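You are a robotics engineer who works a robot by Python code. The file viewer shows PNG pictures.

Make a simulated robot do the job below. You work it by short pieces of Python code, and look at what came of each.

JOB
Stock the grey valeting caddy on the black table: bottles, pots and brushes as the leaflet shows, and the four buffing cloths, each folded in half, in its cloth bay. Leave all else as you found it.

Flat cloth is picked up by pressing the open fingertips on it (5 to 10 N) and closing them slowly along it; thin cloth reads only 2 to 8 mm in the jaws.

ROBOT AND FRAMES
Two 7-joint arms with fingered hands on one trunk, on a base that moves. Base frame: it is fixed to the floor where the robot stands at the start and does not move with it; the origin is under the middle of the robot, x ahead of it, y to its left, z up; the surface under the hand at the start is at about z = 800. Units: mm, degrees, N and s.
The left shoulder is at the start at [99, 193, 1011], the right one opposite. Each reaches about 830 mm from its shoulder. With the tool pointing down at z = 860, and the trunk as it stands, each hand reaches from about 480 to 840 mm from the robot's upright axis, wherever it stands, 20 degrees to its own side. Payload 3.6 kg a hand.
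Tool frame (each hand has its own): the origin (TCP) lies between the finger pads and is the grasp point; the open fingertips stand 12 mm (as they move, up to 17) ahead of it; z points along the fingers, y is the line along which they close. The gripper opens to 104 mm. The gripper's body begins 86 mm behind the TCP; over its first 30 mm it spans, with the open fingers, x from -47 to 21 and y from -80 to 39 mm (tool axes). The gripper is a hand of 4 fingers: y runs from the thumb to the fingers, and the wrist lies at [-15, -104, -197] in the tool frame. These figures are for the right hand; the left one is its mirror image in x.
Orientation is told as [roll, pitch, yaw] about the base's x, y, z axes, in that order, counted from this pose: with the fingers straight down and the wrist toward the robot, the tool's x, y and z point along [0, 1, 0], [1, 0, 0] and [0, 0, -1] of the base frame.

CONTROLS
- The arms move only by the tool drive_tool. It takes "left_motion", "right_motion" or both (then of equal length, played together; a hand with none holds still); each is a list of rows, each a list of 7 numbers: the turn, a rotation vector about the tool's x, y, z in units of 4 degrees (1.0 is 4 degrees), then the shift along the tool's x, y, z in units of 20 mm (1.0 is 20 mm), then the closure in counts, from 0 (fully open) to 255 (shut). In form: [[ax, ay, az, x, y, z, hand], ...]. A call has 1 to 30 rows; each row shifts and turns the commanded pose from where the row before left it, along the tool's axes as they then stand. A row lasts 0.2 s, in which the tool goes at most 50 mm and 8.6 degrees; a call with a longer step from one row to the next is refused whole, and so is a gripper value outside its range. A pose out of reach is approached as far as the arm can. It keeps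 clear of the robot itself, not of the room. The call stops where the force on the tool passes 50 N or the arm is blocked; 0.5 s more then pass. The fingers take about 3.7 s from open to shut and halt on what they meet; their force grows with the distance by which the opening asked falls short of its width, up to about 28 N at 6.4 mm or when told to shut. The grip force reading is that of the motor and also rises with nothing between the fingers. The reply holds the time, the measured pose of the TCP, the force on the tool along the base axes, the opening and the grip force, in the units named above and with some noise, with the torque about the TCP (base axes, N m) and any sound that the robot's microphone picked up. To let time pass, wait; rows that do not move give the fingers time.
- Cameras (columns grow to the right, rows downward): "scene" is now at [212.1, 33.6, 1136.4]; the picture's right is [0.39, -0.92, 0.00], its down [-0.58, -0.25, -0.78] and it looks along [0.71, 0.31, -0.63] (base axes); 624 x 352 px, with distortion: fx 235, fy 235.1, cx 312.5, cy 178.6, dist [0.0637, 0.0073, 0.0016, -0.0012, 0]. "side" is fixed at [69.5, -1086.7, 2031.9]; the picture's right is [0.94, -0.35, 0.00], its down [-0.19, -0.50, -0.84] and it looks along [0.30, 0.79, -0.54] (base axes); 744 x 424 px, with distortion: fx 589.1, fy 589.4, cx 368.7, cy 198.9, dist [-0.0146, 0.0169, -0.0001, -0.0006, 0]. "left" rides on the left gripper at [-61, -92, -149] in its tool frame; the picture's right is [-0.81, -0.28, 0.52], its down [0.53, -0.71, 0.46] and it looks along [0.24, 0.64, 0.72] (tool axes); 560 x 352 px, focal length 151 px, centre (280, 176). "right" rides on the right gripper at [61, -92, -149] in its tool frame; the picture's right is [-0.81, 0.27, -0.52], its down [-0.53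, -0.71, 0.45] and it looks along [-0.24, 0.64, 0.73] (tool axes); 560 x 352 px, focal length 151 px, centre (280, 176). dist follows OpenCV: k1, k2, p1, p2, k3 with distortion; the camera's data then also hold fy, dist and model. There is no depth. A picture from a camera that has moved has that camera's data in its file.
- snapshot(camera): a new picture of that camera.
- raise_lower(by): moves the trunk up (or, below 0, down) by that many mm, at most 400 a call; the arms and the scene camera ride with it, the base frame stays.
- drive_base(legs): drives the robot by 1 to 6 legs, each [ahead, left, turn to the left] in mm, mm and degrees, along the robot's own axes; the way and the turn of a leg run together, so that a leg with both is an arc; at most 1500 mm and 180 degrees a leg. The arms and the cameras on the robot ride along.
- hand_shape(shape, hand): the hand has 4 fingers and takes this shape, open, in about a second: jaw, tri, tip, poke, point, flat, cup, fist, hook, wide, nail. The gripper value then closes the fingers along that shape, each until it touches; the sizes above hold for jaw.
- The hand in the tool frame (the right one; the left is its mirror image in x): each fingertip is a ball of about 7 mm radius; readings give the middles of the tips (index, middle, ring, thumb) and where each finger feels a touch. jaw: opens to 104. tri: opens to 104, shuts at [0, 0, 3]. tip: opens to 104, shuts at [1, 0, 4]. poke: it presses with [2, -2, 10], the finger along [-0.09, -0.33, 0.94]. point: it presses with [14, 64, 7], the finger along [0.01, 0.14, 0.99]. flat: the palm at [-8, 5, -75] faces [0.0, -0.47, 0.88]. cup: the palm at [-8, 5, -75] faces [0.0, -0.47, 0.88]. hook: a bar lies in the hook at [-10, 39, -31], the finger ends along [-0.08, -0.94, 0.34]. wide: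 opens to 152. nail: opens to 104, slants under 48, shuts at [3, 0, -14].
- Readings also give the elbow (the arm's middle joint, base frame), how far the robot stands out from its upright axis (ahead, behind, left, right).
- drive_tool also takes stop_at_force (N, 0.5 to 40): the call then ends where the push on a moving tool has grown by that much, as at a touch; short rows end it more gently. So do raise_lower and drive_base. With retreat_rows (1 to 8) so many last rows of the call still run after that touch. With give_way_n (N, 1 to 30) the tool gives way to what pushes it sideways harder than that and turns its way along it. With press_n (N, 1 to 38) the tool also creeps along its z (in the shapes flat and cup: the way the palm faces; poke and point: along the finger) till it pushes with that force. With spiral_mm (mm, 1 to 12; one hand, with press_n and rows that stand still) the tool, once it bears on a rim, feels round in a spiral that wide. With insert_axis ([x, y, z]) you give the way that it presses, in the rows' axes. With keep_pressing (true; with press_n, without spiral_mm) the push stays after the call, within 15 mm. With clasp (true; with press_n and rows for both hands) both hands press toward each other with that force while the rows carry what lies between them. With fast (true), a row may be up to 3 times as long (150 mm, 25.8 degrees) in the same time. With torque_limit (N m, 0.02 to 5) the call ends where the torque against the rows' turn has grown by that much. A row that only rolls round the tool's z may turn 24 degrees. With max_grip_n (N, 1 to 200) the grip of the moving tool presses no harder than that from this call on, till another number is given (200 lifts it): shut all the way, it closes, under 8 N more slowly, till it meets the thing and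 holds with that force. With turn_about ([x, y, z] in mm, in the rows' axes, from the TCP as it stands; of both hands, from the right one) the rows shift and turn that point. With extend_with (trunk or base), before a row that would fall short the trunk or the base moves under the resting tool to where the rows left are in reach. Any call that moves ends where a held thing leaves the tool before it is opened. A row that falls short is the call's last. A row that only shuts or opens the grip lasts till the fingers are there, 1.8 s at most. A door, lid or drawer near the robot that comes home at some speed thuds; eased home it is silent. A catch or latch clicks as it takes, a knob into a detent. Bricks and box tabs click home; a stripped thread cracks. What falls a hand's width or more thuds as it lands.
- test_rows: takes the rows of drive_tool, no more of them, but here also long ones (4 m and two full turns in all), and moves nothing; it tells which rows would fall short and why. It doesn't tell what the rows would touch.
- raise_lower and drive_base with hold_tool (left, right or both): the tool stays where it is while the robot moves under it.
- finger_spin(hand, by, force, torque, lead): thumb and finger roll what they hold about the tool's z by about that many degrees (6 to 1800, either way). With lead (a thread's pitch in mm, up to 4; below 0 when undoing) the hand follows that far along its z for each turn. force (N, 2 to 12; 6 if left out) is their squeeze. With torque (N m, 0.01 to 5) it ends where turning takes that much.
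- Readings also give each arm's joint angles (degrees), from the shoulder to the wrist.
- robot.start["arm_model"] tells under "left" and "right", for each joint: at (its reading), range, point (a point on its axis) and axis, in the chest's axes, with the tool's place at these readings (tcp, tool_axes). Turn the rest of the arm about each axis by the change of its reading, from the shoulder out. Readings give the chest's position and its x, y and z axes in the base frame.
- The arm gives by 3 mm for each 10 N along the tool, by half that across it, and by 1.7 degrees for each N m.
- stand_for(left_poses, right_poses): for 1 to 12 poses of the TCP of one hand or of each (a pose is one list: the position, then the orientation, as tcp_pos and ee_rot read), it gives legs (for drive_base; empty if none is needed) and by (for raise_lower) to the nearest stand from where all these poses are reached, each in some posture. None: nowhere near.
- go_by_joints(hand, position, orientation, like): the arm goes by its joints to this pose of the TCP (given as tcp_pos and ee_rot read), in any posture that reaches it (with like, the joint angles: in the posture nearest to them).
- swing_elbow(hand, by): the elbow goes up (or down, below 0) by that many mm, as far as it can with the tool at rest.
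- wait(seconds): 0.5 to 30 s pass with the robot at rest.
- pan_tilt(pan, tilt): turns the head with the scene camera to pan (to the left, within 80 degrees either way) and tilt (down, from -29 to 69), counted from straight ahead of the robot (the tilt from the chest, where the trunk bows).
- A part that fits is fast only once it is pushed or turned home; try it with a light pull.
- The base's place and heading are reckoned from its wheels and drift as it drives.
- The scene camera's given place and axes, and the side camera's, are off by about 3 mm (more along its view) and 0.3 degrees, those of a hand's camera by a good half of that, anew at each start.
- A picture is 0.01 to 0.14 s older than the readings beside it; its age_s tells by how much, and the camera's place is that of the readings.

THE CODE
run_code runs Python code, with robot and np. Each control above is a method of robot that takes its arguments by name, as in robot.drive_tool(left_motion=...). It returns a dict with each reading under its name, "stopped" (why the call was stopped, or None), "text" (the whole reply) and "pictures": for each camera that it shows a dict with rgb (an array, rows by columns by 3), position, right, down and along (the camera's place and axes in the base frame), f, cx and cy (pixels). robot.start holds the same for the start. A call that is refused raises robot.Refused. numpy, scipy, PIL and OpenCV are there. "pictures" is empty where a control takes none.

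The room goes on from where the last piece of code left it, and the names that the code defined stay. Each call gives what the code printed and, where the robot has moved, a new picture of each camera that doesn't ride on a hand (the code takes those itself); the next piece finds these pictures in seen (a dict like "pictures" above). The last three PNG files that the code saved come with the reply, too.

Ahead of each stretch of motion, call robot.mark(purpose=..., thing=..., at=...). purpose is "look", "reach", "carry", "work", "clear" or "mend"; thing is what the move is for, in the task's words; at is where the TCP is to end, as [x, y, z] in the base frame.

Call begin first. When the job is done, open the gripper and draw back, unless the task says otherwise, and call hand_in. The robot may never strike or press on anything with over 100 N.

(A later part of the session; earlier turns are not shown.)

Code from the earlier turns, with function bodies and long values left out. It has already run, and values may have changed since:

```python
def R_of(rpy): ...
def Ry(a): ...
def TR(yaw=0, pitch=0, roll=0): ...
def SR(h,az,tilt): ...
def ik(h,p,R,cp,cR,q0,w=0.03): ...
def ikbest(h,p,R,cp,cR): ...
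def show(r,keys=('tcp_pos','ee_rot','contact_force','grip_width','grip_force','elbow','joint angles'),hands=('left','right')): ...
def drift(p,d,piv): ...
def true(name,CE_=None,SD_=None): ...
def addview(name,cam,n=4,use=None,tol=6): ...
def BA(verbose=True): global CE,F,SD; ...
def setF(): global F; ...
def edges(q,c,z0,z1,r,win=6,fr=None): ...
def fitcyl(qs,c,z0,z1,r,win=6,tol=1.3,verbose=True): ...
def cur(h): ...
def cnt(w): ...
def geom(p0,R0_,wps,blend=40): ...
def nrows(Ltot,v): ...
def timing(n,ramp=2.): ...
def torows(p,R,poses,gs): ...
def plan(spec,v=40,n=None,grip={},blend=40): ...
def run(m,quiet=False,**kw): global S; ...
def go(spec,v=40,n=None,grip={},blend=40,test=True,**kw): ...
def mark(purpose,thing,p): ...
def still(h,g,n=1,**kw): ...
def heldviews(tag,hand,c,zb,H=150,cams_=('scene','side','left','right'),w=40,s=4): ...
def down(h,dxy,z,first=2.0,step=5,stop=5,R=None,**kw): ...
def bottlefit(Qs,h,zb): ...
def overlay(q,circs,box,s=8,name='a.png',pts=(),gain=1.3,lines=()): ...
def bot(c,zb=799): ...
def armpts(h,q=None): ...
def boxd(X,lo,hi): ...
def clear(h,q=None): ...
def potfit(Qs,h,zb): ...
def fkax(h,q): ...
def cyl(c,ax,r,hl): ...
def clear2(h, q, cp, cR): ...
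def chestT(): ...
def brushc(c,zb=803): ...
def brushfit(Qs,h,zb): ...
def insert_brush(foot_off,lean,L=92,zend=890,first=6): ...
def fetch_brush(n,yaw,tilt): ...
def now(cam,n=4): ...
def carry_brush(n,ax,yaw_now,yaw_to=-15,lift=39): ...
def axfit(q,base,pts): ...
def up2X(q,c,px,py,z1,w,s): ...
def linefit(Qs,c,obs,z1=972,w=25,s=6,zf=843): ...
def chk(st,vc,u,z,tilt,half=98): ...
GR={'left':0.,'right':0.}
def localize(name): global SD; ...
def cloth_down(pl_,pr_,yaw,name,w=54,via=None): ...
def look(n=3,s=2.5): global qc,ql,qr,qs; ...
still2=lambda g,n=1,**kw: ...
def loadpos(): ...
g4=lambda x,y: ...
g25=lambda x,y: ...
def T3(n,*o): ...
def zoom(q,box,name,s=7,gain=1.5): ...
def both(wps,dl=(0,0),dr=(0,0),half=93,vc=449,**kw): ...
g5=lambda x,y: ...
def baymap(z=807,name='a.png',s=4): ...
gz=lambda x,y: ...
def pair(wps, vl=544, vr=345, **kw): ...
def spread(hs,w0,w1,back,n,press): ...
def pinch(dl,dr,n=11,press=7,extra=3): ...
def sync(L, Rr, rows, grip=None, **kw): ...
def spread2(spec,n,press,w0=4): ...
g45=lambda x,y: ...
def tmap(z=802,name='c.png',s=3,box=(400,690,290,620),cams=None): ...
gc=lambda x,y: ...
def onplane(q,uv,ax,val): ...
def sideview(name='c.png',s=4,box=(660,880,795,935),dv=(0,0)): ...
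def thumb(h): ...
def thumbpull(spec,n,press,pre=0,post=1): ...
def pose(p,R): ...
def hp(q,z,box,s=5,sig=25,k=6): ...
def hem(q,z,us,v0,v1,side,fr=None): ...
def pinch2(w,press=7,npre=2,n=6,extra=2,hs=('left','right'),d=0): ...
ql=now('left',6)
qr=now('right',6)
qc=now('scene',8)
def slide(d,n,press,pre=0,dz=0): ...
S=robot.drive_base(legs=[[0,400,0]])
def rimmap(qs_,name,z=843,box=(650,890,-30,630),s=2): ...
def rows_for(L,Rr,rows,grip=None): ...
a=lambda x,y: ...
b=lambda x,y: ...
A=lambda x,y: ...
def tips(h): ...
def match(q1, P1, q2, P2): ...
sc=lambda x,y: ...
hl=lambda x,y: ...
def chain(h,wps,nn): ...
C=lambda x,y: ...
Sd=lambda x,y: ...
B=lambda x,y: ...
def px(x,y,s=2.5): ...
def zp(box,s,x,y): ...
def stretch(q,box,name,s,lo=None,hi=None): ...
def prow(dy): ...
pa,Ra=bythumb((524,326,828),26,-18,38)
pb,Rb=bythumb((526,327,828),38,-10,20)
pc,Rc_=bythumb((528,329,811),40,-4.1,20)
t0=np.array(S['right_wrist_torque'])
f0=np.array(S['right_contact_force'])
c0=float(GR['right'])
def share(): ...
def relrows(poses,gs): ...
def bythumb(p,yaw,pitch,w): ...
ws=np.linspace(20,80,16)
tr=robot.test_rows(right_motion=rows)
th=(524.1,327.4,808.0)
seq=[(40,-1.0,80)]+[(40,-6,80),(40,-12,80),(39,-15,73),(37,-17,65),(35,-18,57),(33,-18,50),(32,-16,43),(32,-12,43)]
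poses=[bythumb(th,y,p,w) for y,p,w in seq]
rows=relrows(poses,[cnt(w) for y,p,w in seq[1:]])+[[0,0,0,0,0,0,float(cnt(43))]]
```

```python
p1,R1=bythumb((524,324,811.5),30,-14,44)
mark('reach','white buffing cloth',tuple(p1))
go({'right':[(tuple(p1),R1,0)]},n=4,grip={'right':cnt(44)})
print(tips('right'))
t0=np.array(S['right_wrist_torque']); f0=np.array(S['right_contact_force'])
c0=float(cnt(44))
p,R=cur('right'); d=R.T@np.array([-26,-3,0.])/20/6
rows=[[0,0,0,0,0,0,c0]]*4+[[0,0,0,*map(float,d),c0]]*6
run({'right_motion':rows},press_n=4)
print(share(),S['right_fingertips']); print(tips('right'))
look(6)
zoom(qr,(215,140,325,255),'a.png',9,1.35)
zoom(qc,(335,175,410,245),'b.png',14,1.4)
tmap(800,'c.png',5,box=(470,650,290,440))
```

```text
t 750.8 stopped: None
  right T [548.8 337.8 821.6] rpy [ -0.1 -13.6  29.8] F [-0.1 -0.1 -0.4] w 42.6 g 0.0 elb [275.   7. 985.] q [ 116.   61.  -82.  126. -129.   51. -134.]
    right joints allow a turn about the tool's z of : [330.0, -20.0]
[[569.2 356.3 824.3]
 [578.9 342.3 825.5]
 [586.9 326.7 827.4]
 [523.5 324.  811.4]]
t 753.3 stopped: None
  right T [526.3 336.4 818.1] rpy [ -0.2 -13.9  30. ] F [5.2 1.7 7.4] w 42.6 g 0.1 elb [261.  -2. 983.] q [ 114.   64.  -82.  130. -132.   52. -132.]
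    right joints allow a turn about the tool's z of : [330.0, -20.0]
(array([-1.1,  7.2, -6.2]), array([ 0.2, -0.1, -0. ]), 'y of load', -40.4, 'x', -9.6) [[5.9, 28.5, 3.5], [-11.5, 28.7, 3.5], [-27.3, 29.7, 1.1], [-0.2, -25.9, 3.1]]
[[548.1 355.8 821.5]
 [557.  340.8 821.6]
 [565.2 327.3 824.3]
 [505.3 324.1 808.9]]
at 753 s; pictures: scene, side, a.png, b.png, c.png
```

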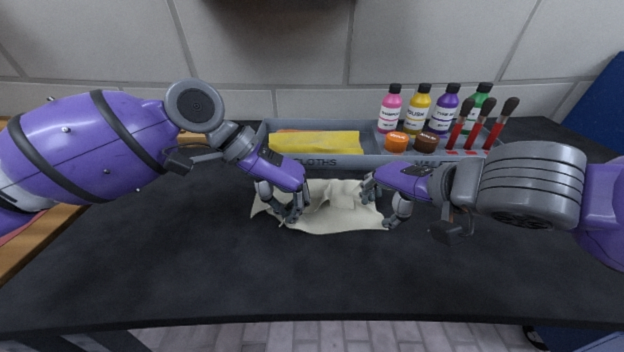

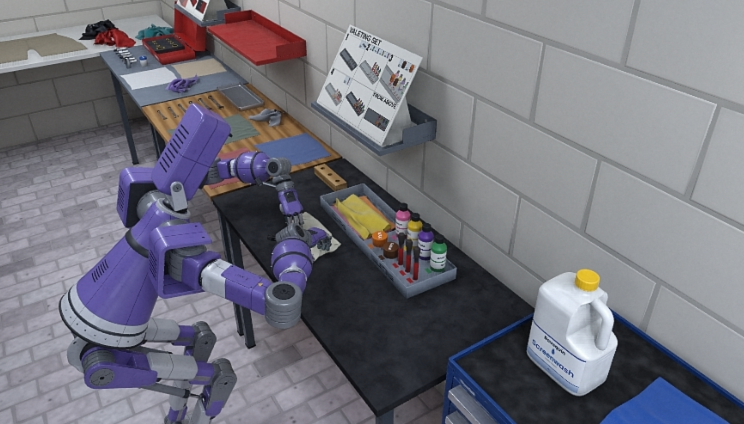

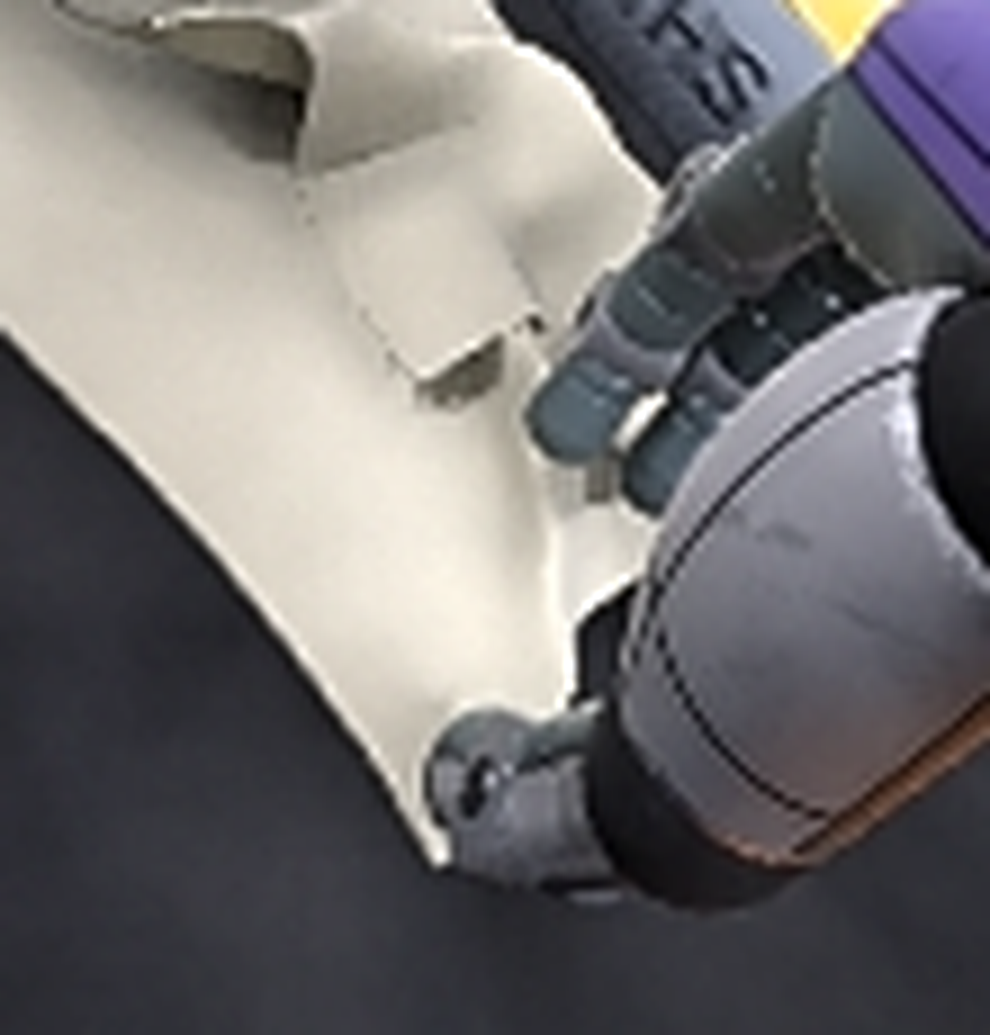

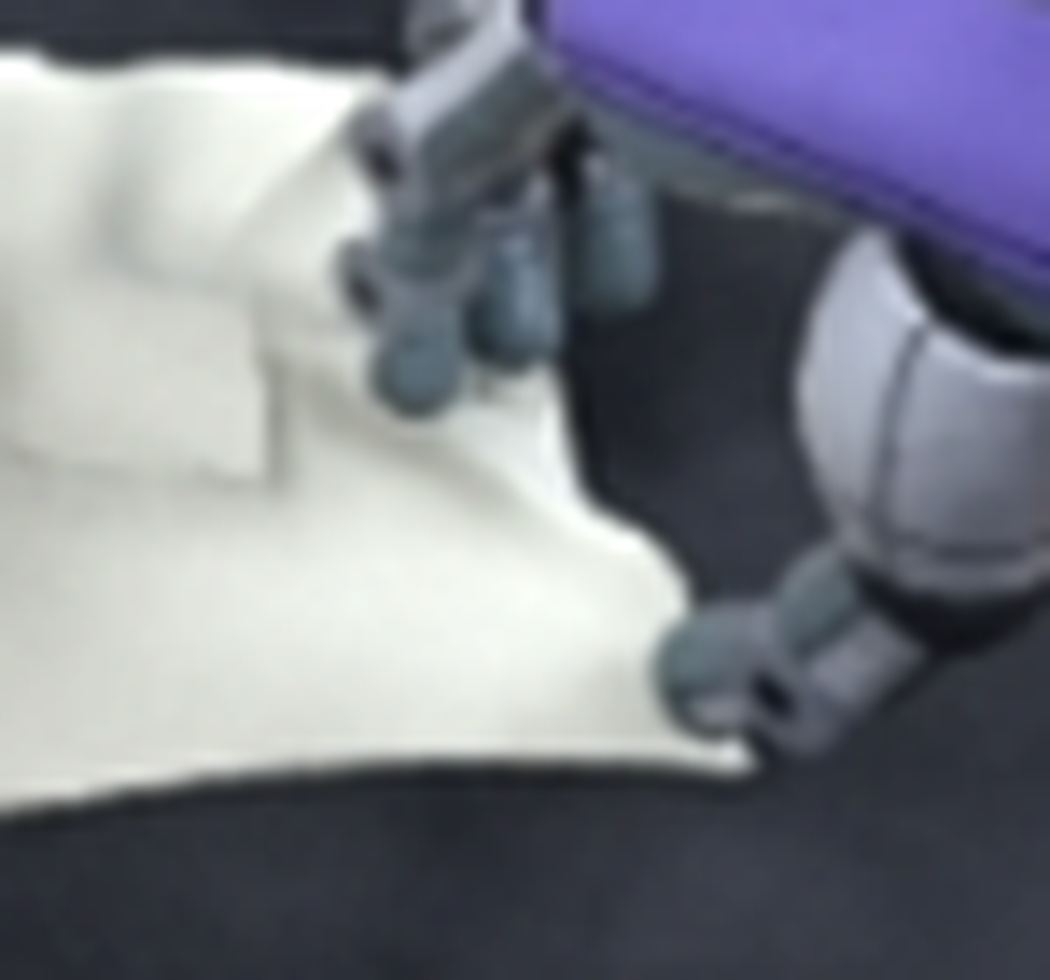

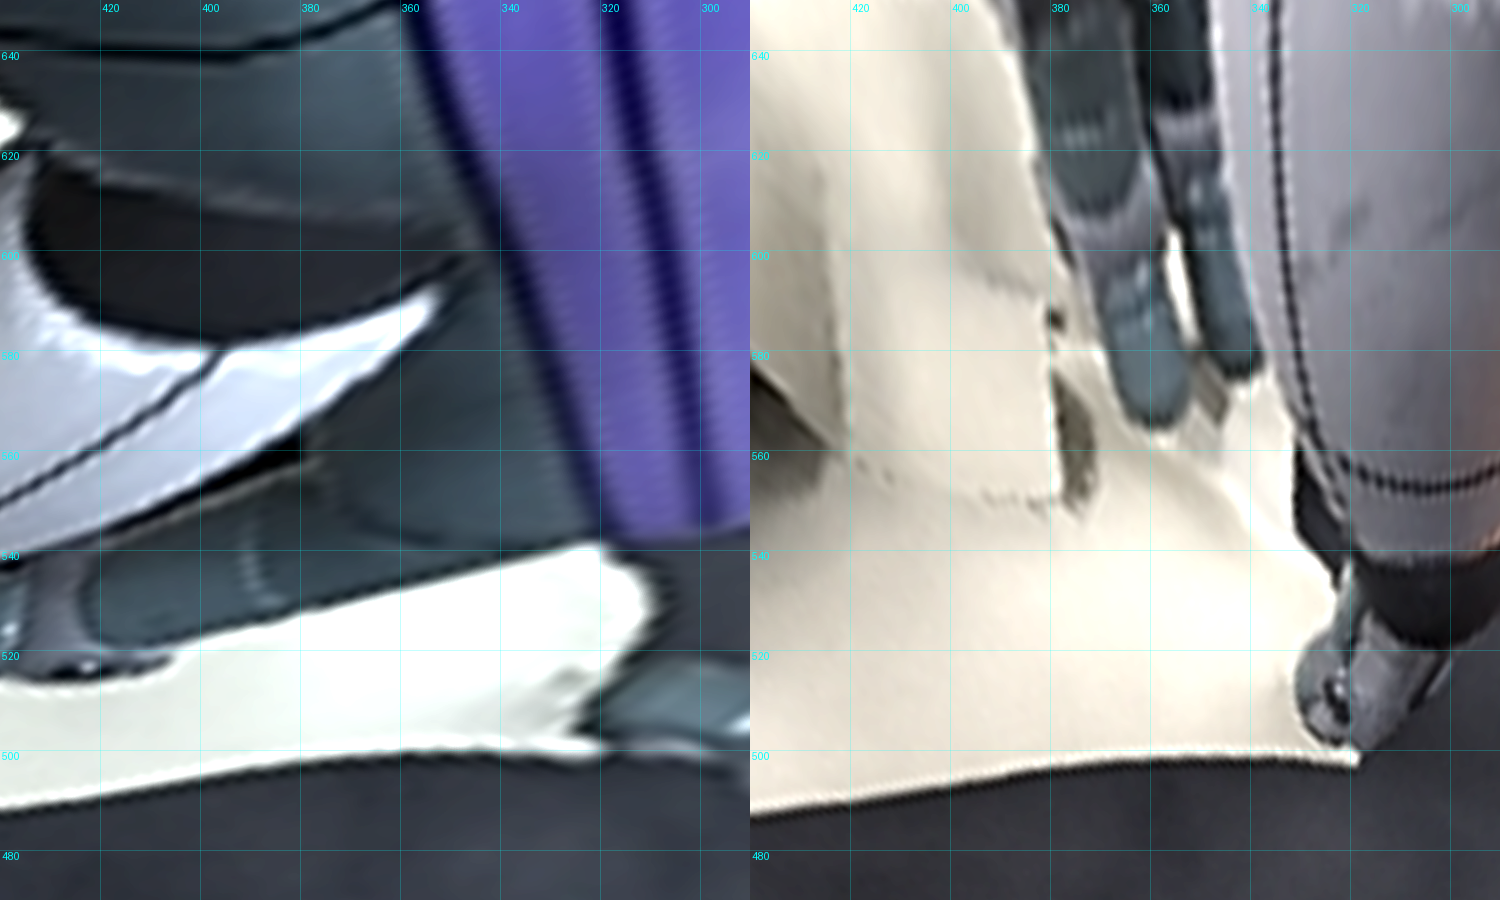

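```python
c0=float(cnt(44))
p1,R1=bythumb((504.5,324,811.5),41,-1.5,43)
mark('reach','white buffing cloth',tuple(p1))
go({'right':[(tuple(p1),R1,0)]},n=5)
print(tips('right'))
t0=np.array(S['right_wrist_torque']); f0=np.array(S['right_contact_force'])
run({'right_motion':[[0,0,0,0,0,0,c0]]*5},press_n=7)
print(share(),S['right_fingertips']); print(tips('right'))
look(6)
zoom(qr,(215,140,325,255),'a.png',9,1.35)
zoom(qc,(335,175,410,245),'b.png',14,1.4)
```

```text
t 754.8 stopped: None
  right T [524.8 343.1 813.3] rpy [ 0.3 -1.3 40.7] F [-0.2  0.2  4.7] w 56.8 g 0.0 elb [293.  18. 997.] q [ 121.   57.  -84.  120. -108.   57. -154.]
    right joints allow a turn about the tool's z of : [340.0, -10.0]
[[542.7 366.3 810.5]
 [554.1 353.2 810.4]
 [565.2 341.8 812.7]
 [494.9 317.9 808. ]]
t 756.2 stopped: None
  right T [523.6 342.5 812.4] rpy [ 0.2 -1.2 40.7] F [-3.5 -2.7  7. ] w 43.2 g 0.1 elb [293.  18. 997.] q [ 121.   57.  -84.  120. -108.   57. -154.]
    left_mean force : [-0.8, -0.46, 0.66]
    right_mean force : [-2.63, -2.33, 6.09]
    right joints allow a turn about the tool's z of : [340.0, -10.0]
(array([ 0.4, -3.5, -1.5]), array([ 0.1, -0.1, -0. ]), 'y of load', -47.1, 'x', -42.3) [[5.9, 28.5, 3.5], [-11.5, 28.7, 3.5], [-27.3, 29.7, 1.1], [-2.0, -28.9, 2.5]]
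[[541.4 365.6 809.5]
 [552.9 352.5 809.5]
 [563.9 341.1 811.8]
 [503.  322.2 809.3]]
at 756 s; pictures: scene, side, a.png, b.png
```

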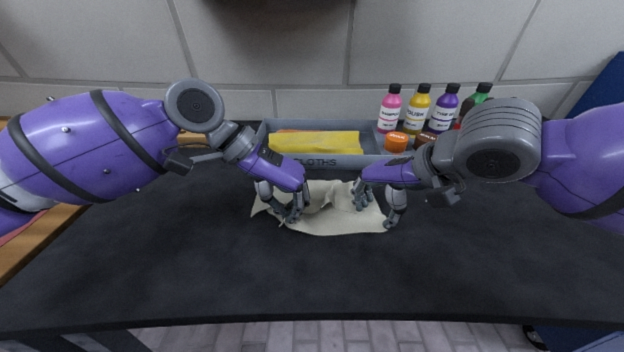

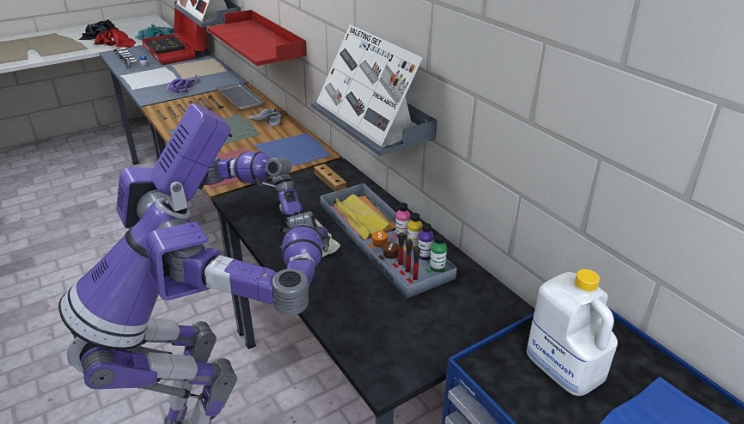

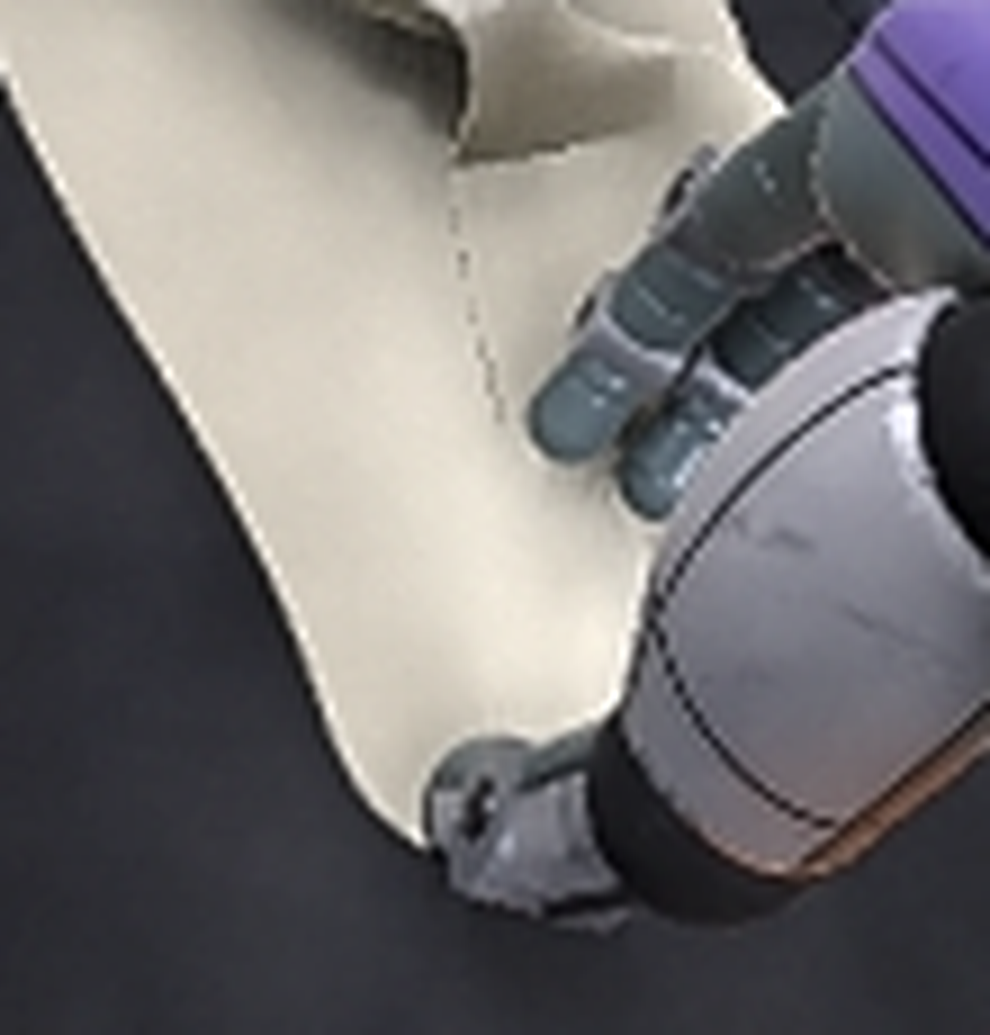

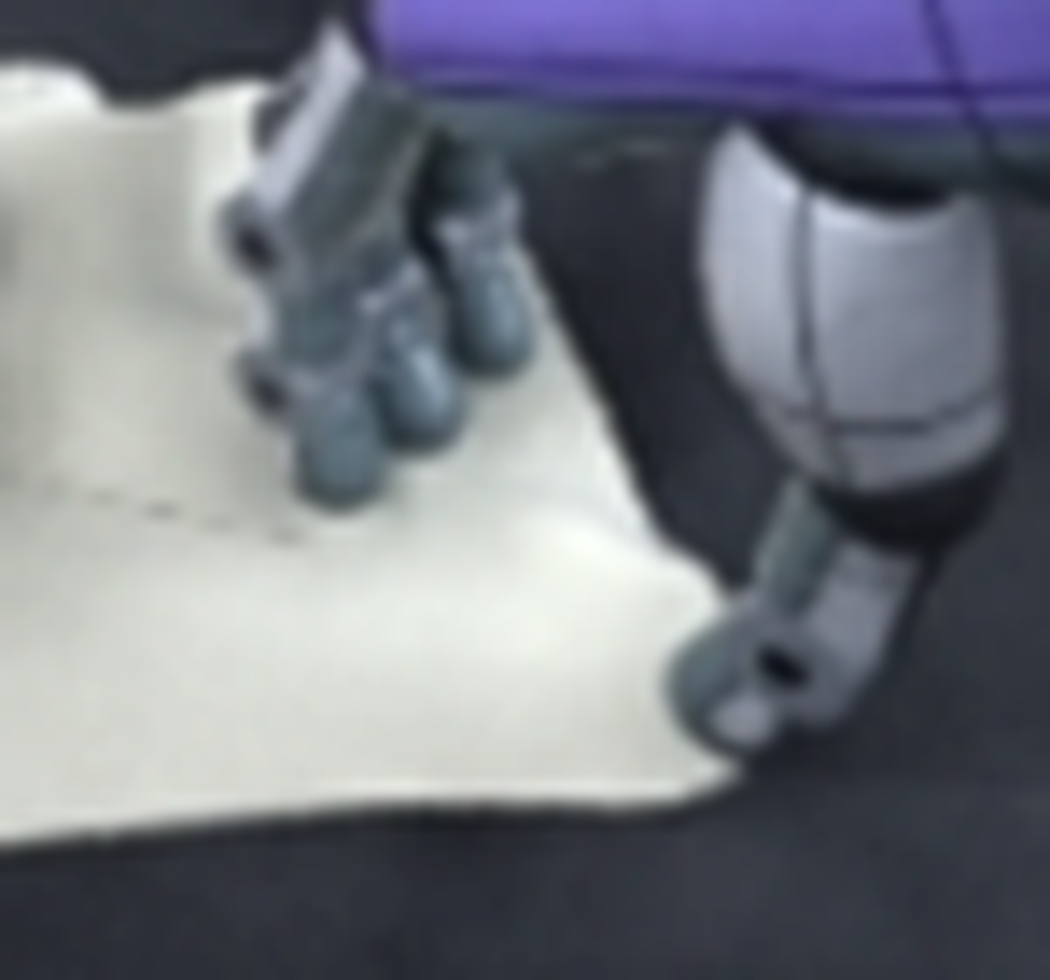

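```python
look(12)
stretch(qr,(235,150,315,245),'a.png',11,130,190)
tmap(801,'c.png',6,box=(475,605,295,420))
for p in [(500,420),(480,345),(455,180)]: print(np.round(onplane(qr,zp((215,140),9,*p),2,802),1))
```

```text
[534.5 369.3 802. ]
[537.4 381.8 802. ]
[548. 411. 802.]
at 756 s; pictures: b.png, a.png, c.png
```

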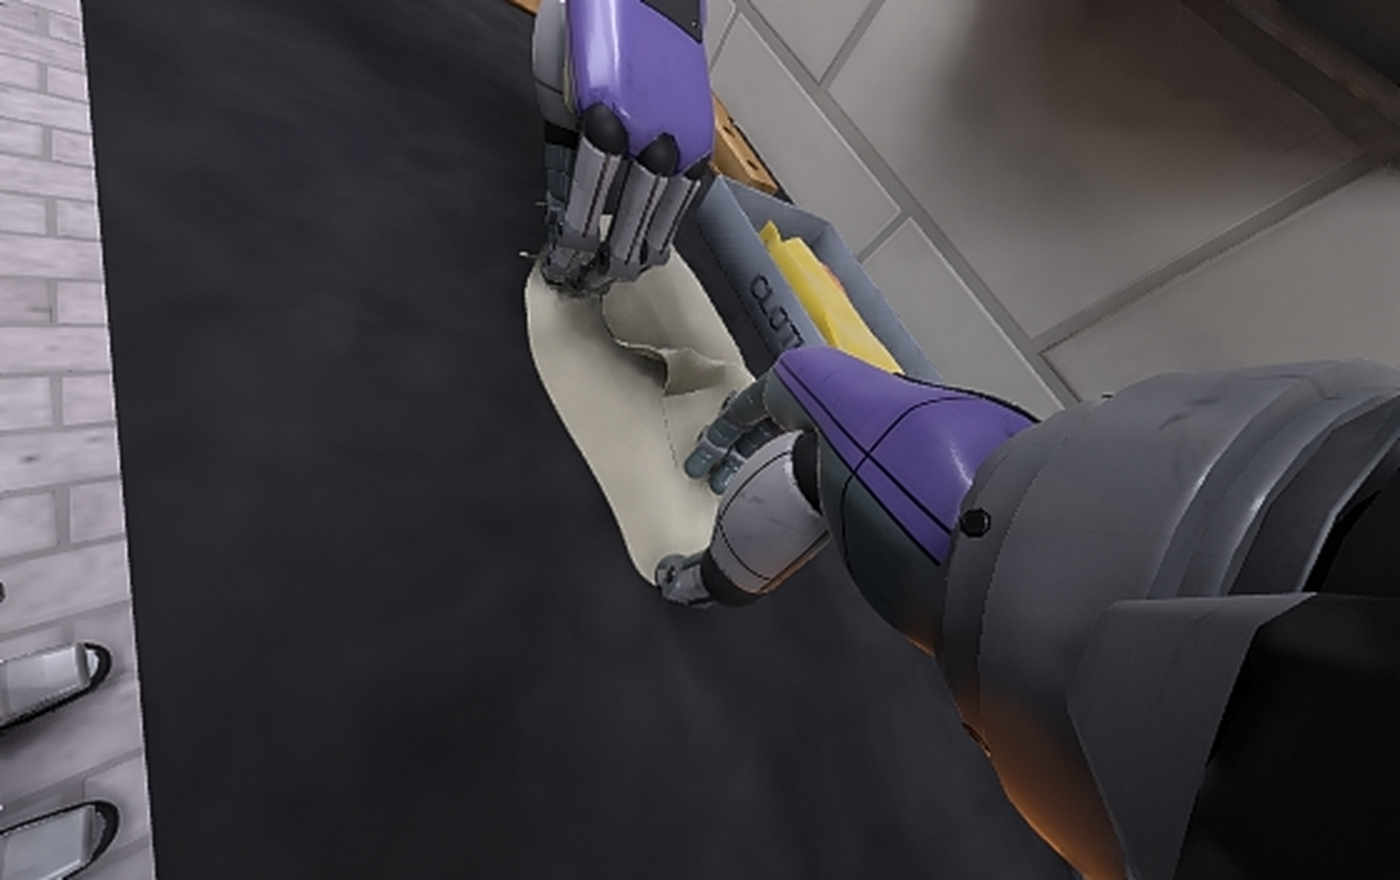

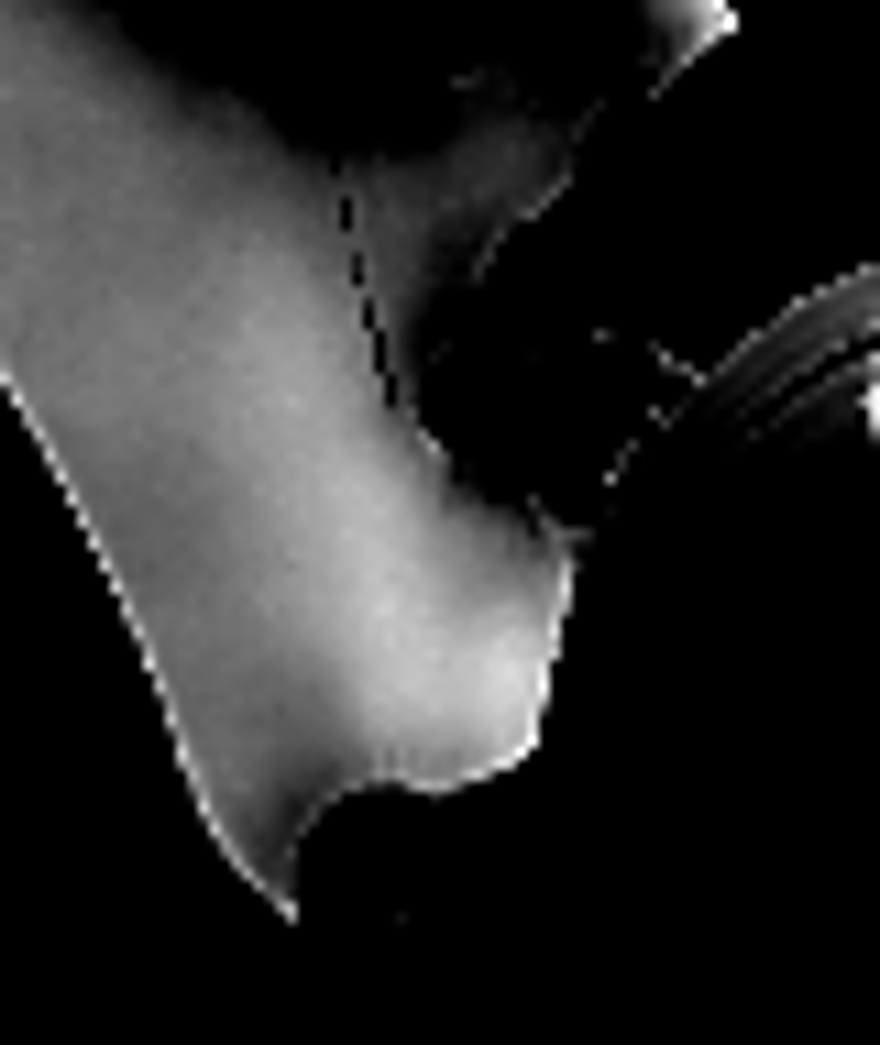

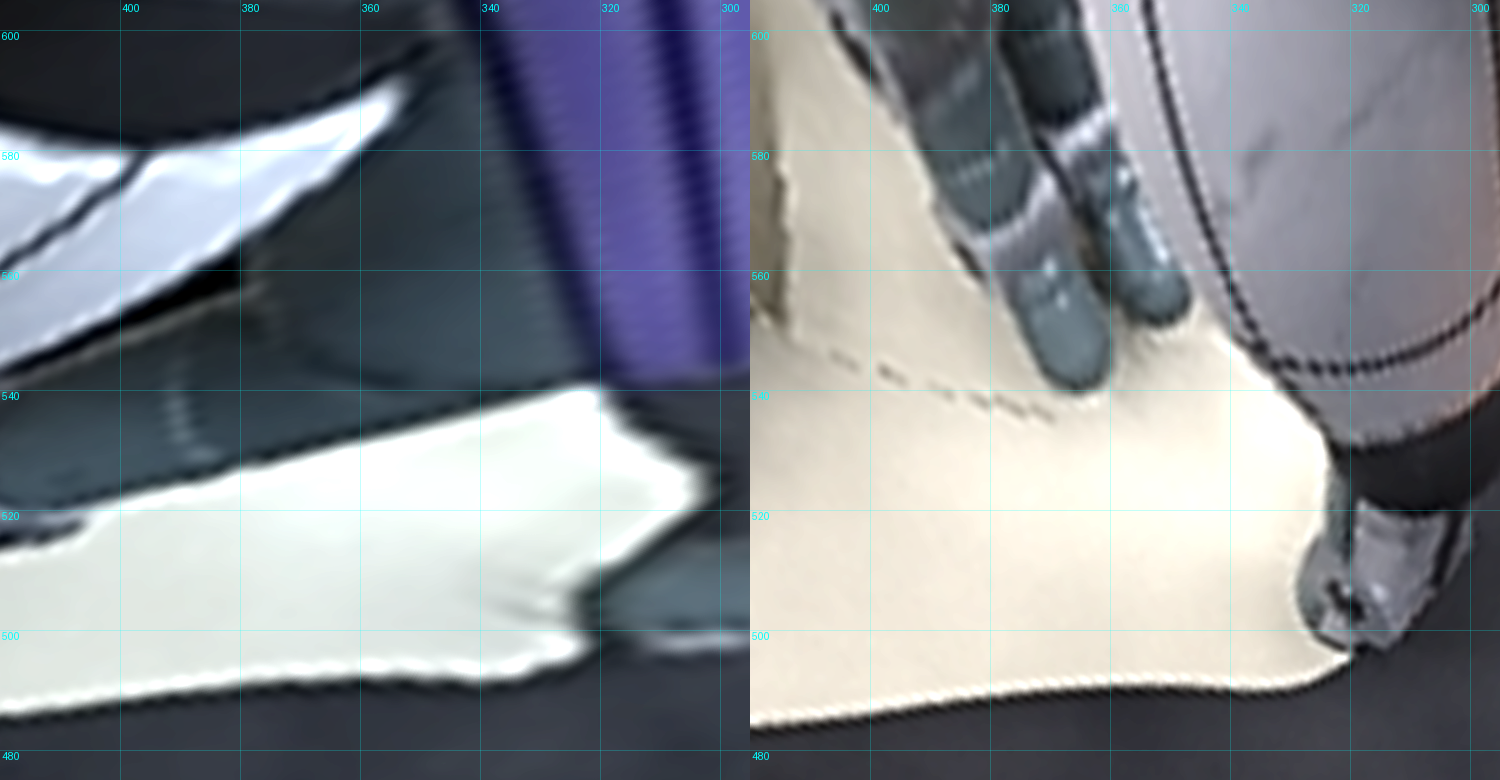

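```python
n=10
r=[[0,0,0,0,12/20/n,0,float(c0+(255-c0)*(i+1)/n)] for i in range(n)]+[[0,0,0,0,0,0,255.0]]*3
run({'right_motion':r},press_n=7)
print(S['right_fingertips'],S.get('right_touch'))
look(4)
zoom(qr,(220,150,320,250),'a.png',9,1.3)
zoom(qc,(335,175,410,245),'c.png',14,1.4)
zoom(ql,(225,100,325,200),'b.png',9,1.4)
```

```text
t 759.3 stopped: None
  right T [535.2 349.6 810.4] rpy [ 0.1 -1.7 40.6] F [ 2.2 -2.9  5.8] w 4.1 g 28.0 elb [301.  26. 994.] q [ 120.   55.  -84.  118. -109.   57. -154.]
    left_mean force : [-0.97, -0.29, 0.66]
    right_mean force : [0.25, -3.2, 7.35]
    right joints allow a turn about the tool's z of : [340.0, -10.0]
[[9.8, 7.3, 3.3], [-10.8, 6.7, 2.0], [-28.5, 5.1, 0.0], [0.9, 0.3, 1.2]] None
at 759 s; pictures: scene, side, a.png, c.png, b.png
```

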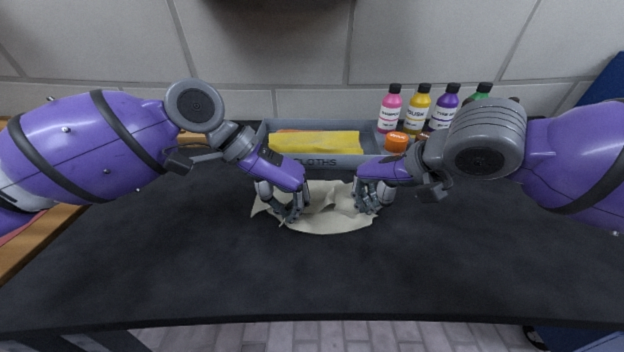

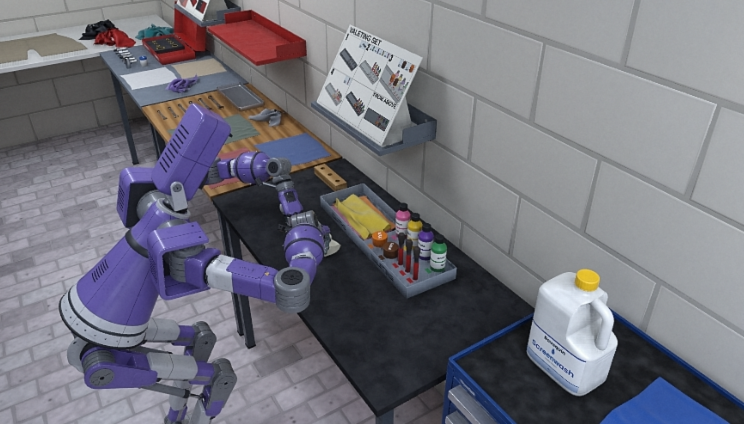

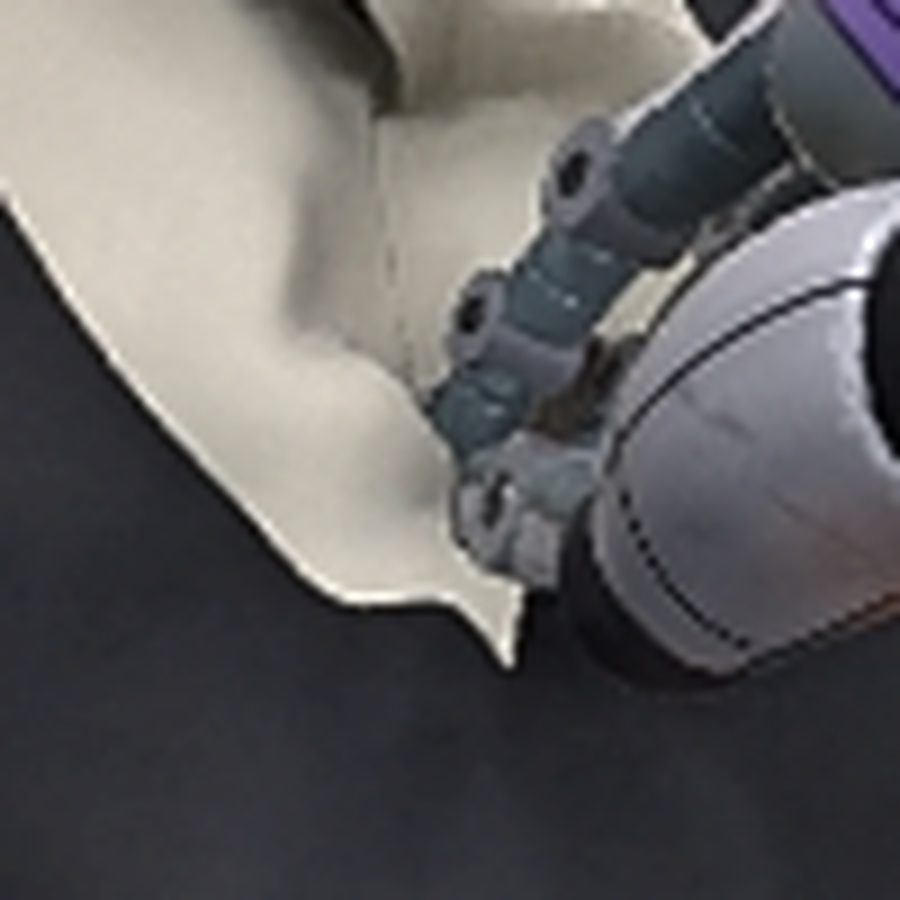

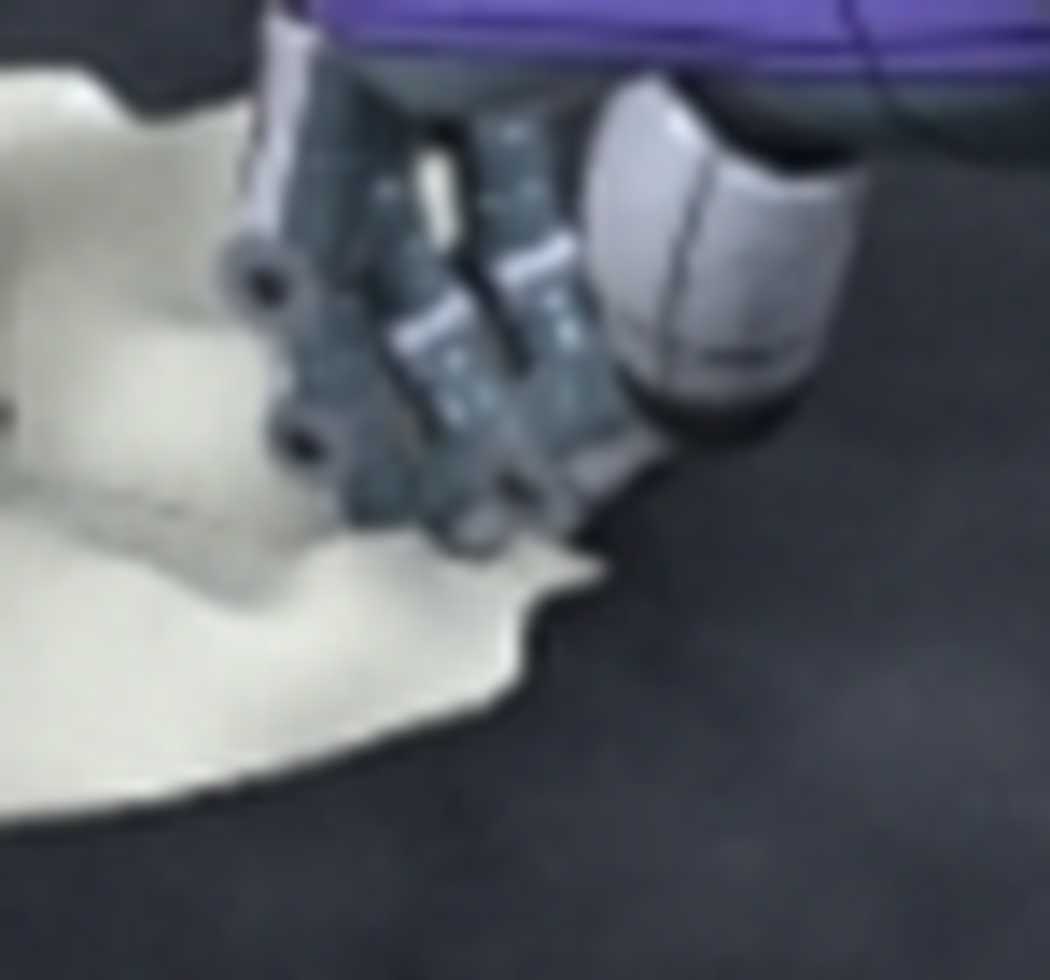

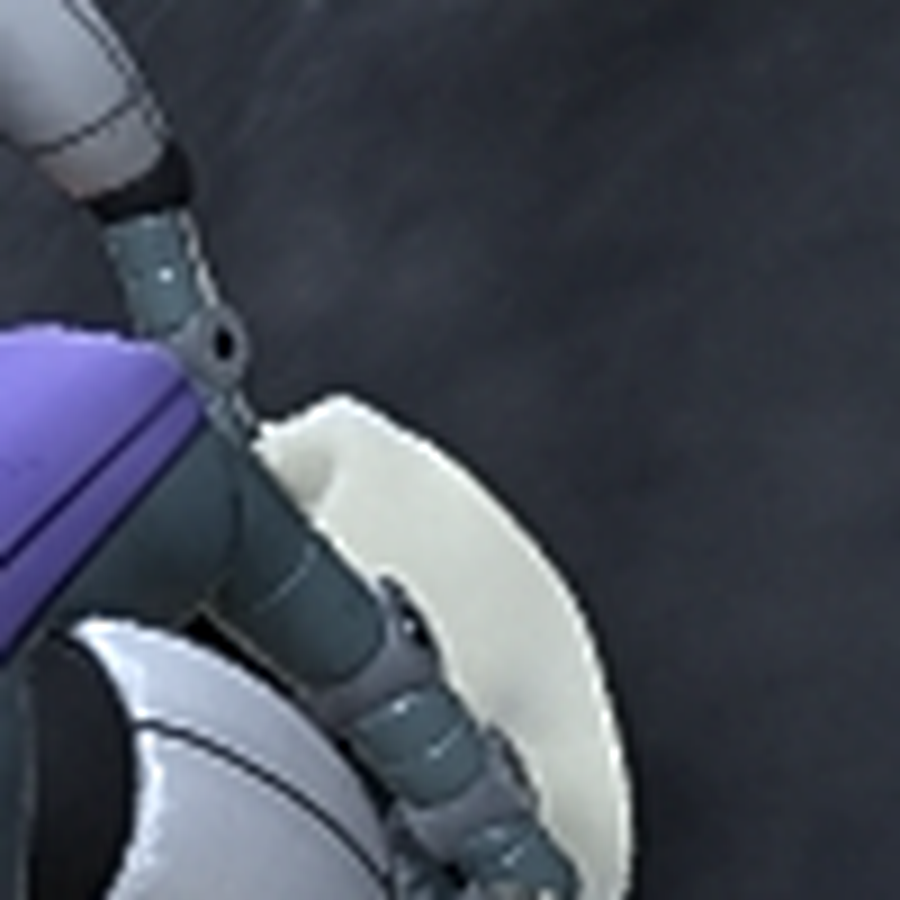

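```python
mark('work','white buffing cloth',(545,345,900))
go({'left':[((516,508,850),TR(-90,-3),15),((535,520,900),TR(-75,-8),0)],
    'right':[((535,349,845),TR(39,-3),15),((540,345,900),TR(28,-8),0)]},n=9)
look(4)
zoom(qc,(225,110,425,250),'c.png',7,1.4)
```

```text
t 761.6 stopped: None
  left T [534.8 520.  899.8] rpy [ -0.1  -8.  -75. ] F [-0.9 -0.4  0.3] w 2.0 g 27.5 elb [339. 855. 977.] q [114.  45. -61. 104. 100. -69. -20.]
  right T [538.8 346.6 896.3] rpy [-0.1 -7.5 28.3] F [-0.1 -0.3 -0.2] w 1.2 g 28.5 elb [ 298.   22. 1022.] q [ 127.   56.  -77.  123. -112.   66. -137.]
    left joints allow a turn about the tool's z of : [150.0, -210.0]
    right joints allow a turn about the tool's z of : [330.0, -20.0]
at 762 s; pictures: scene, side, a.png, b.png, c.png
```

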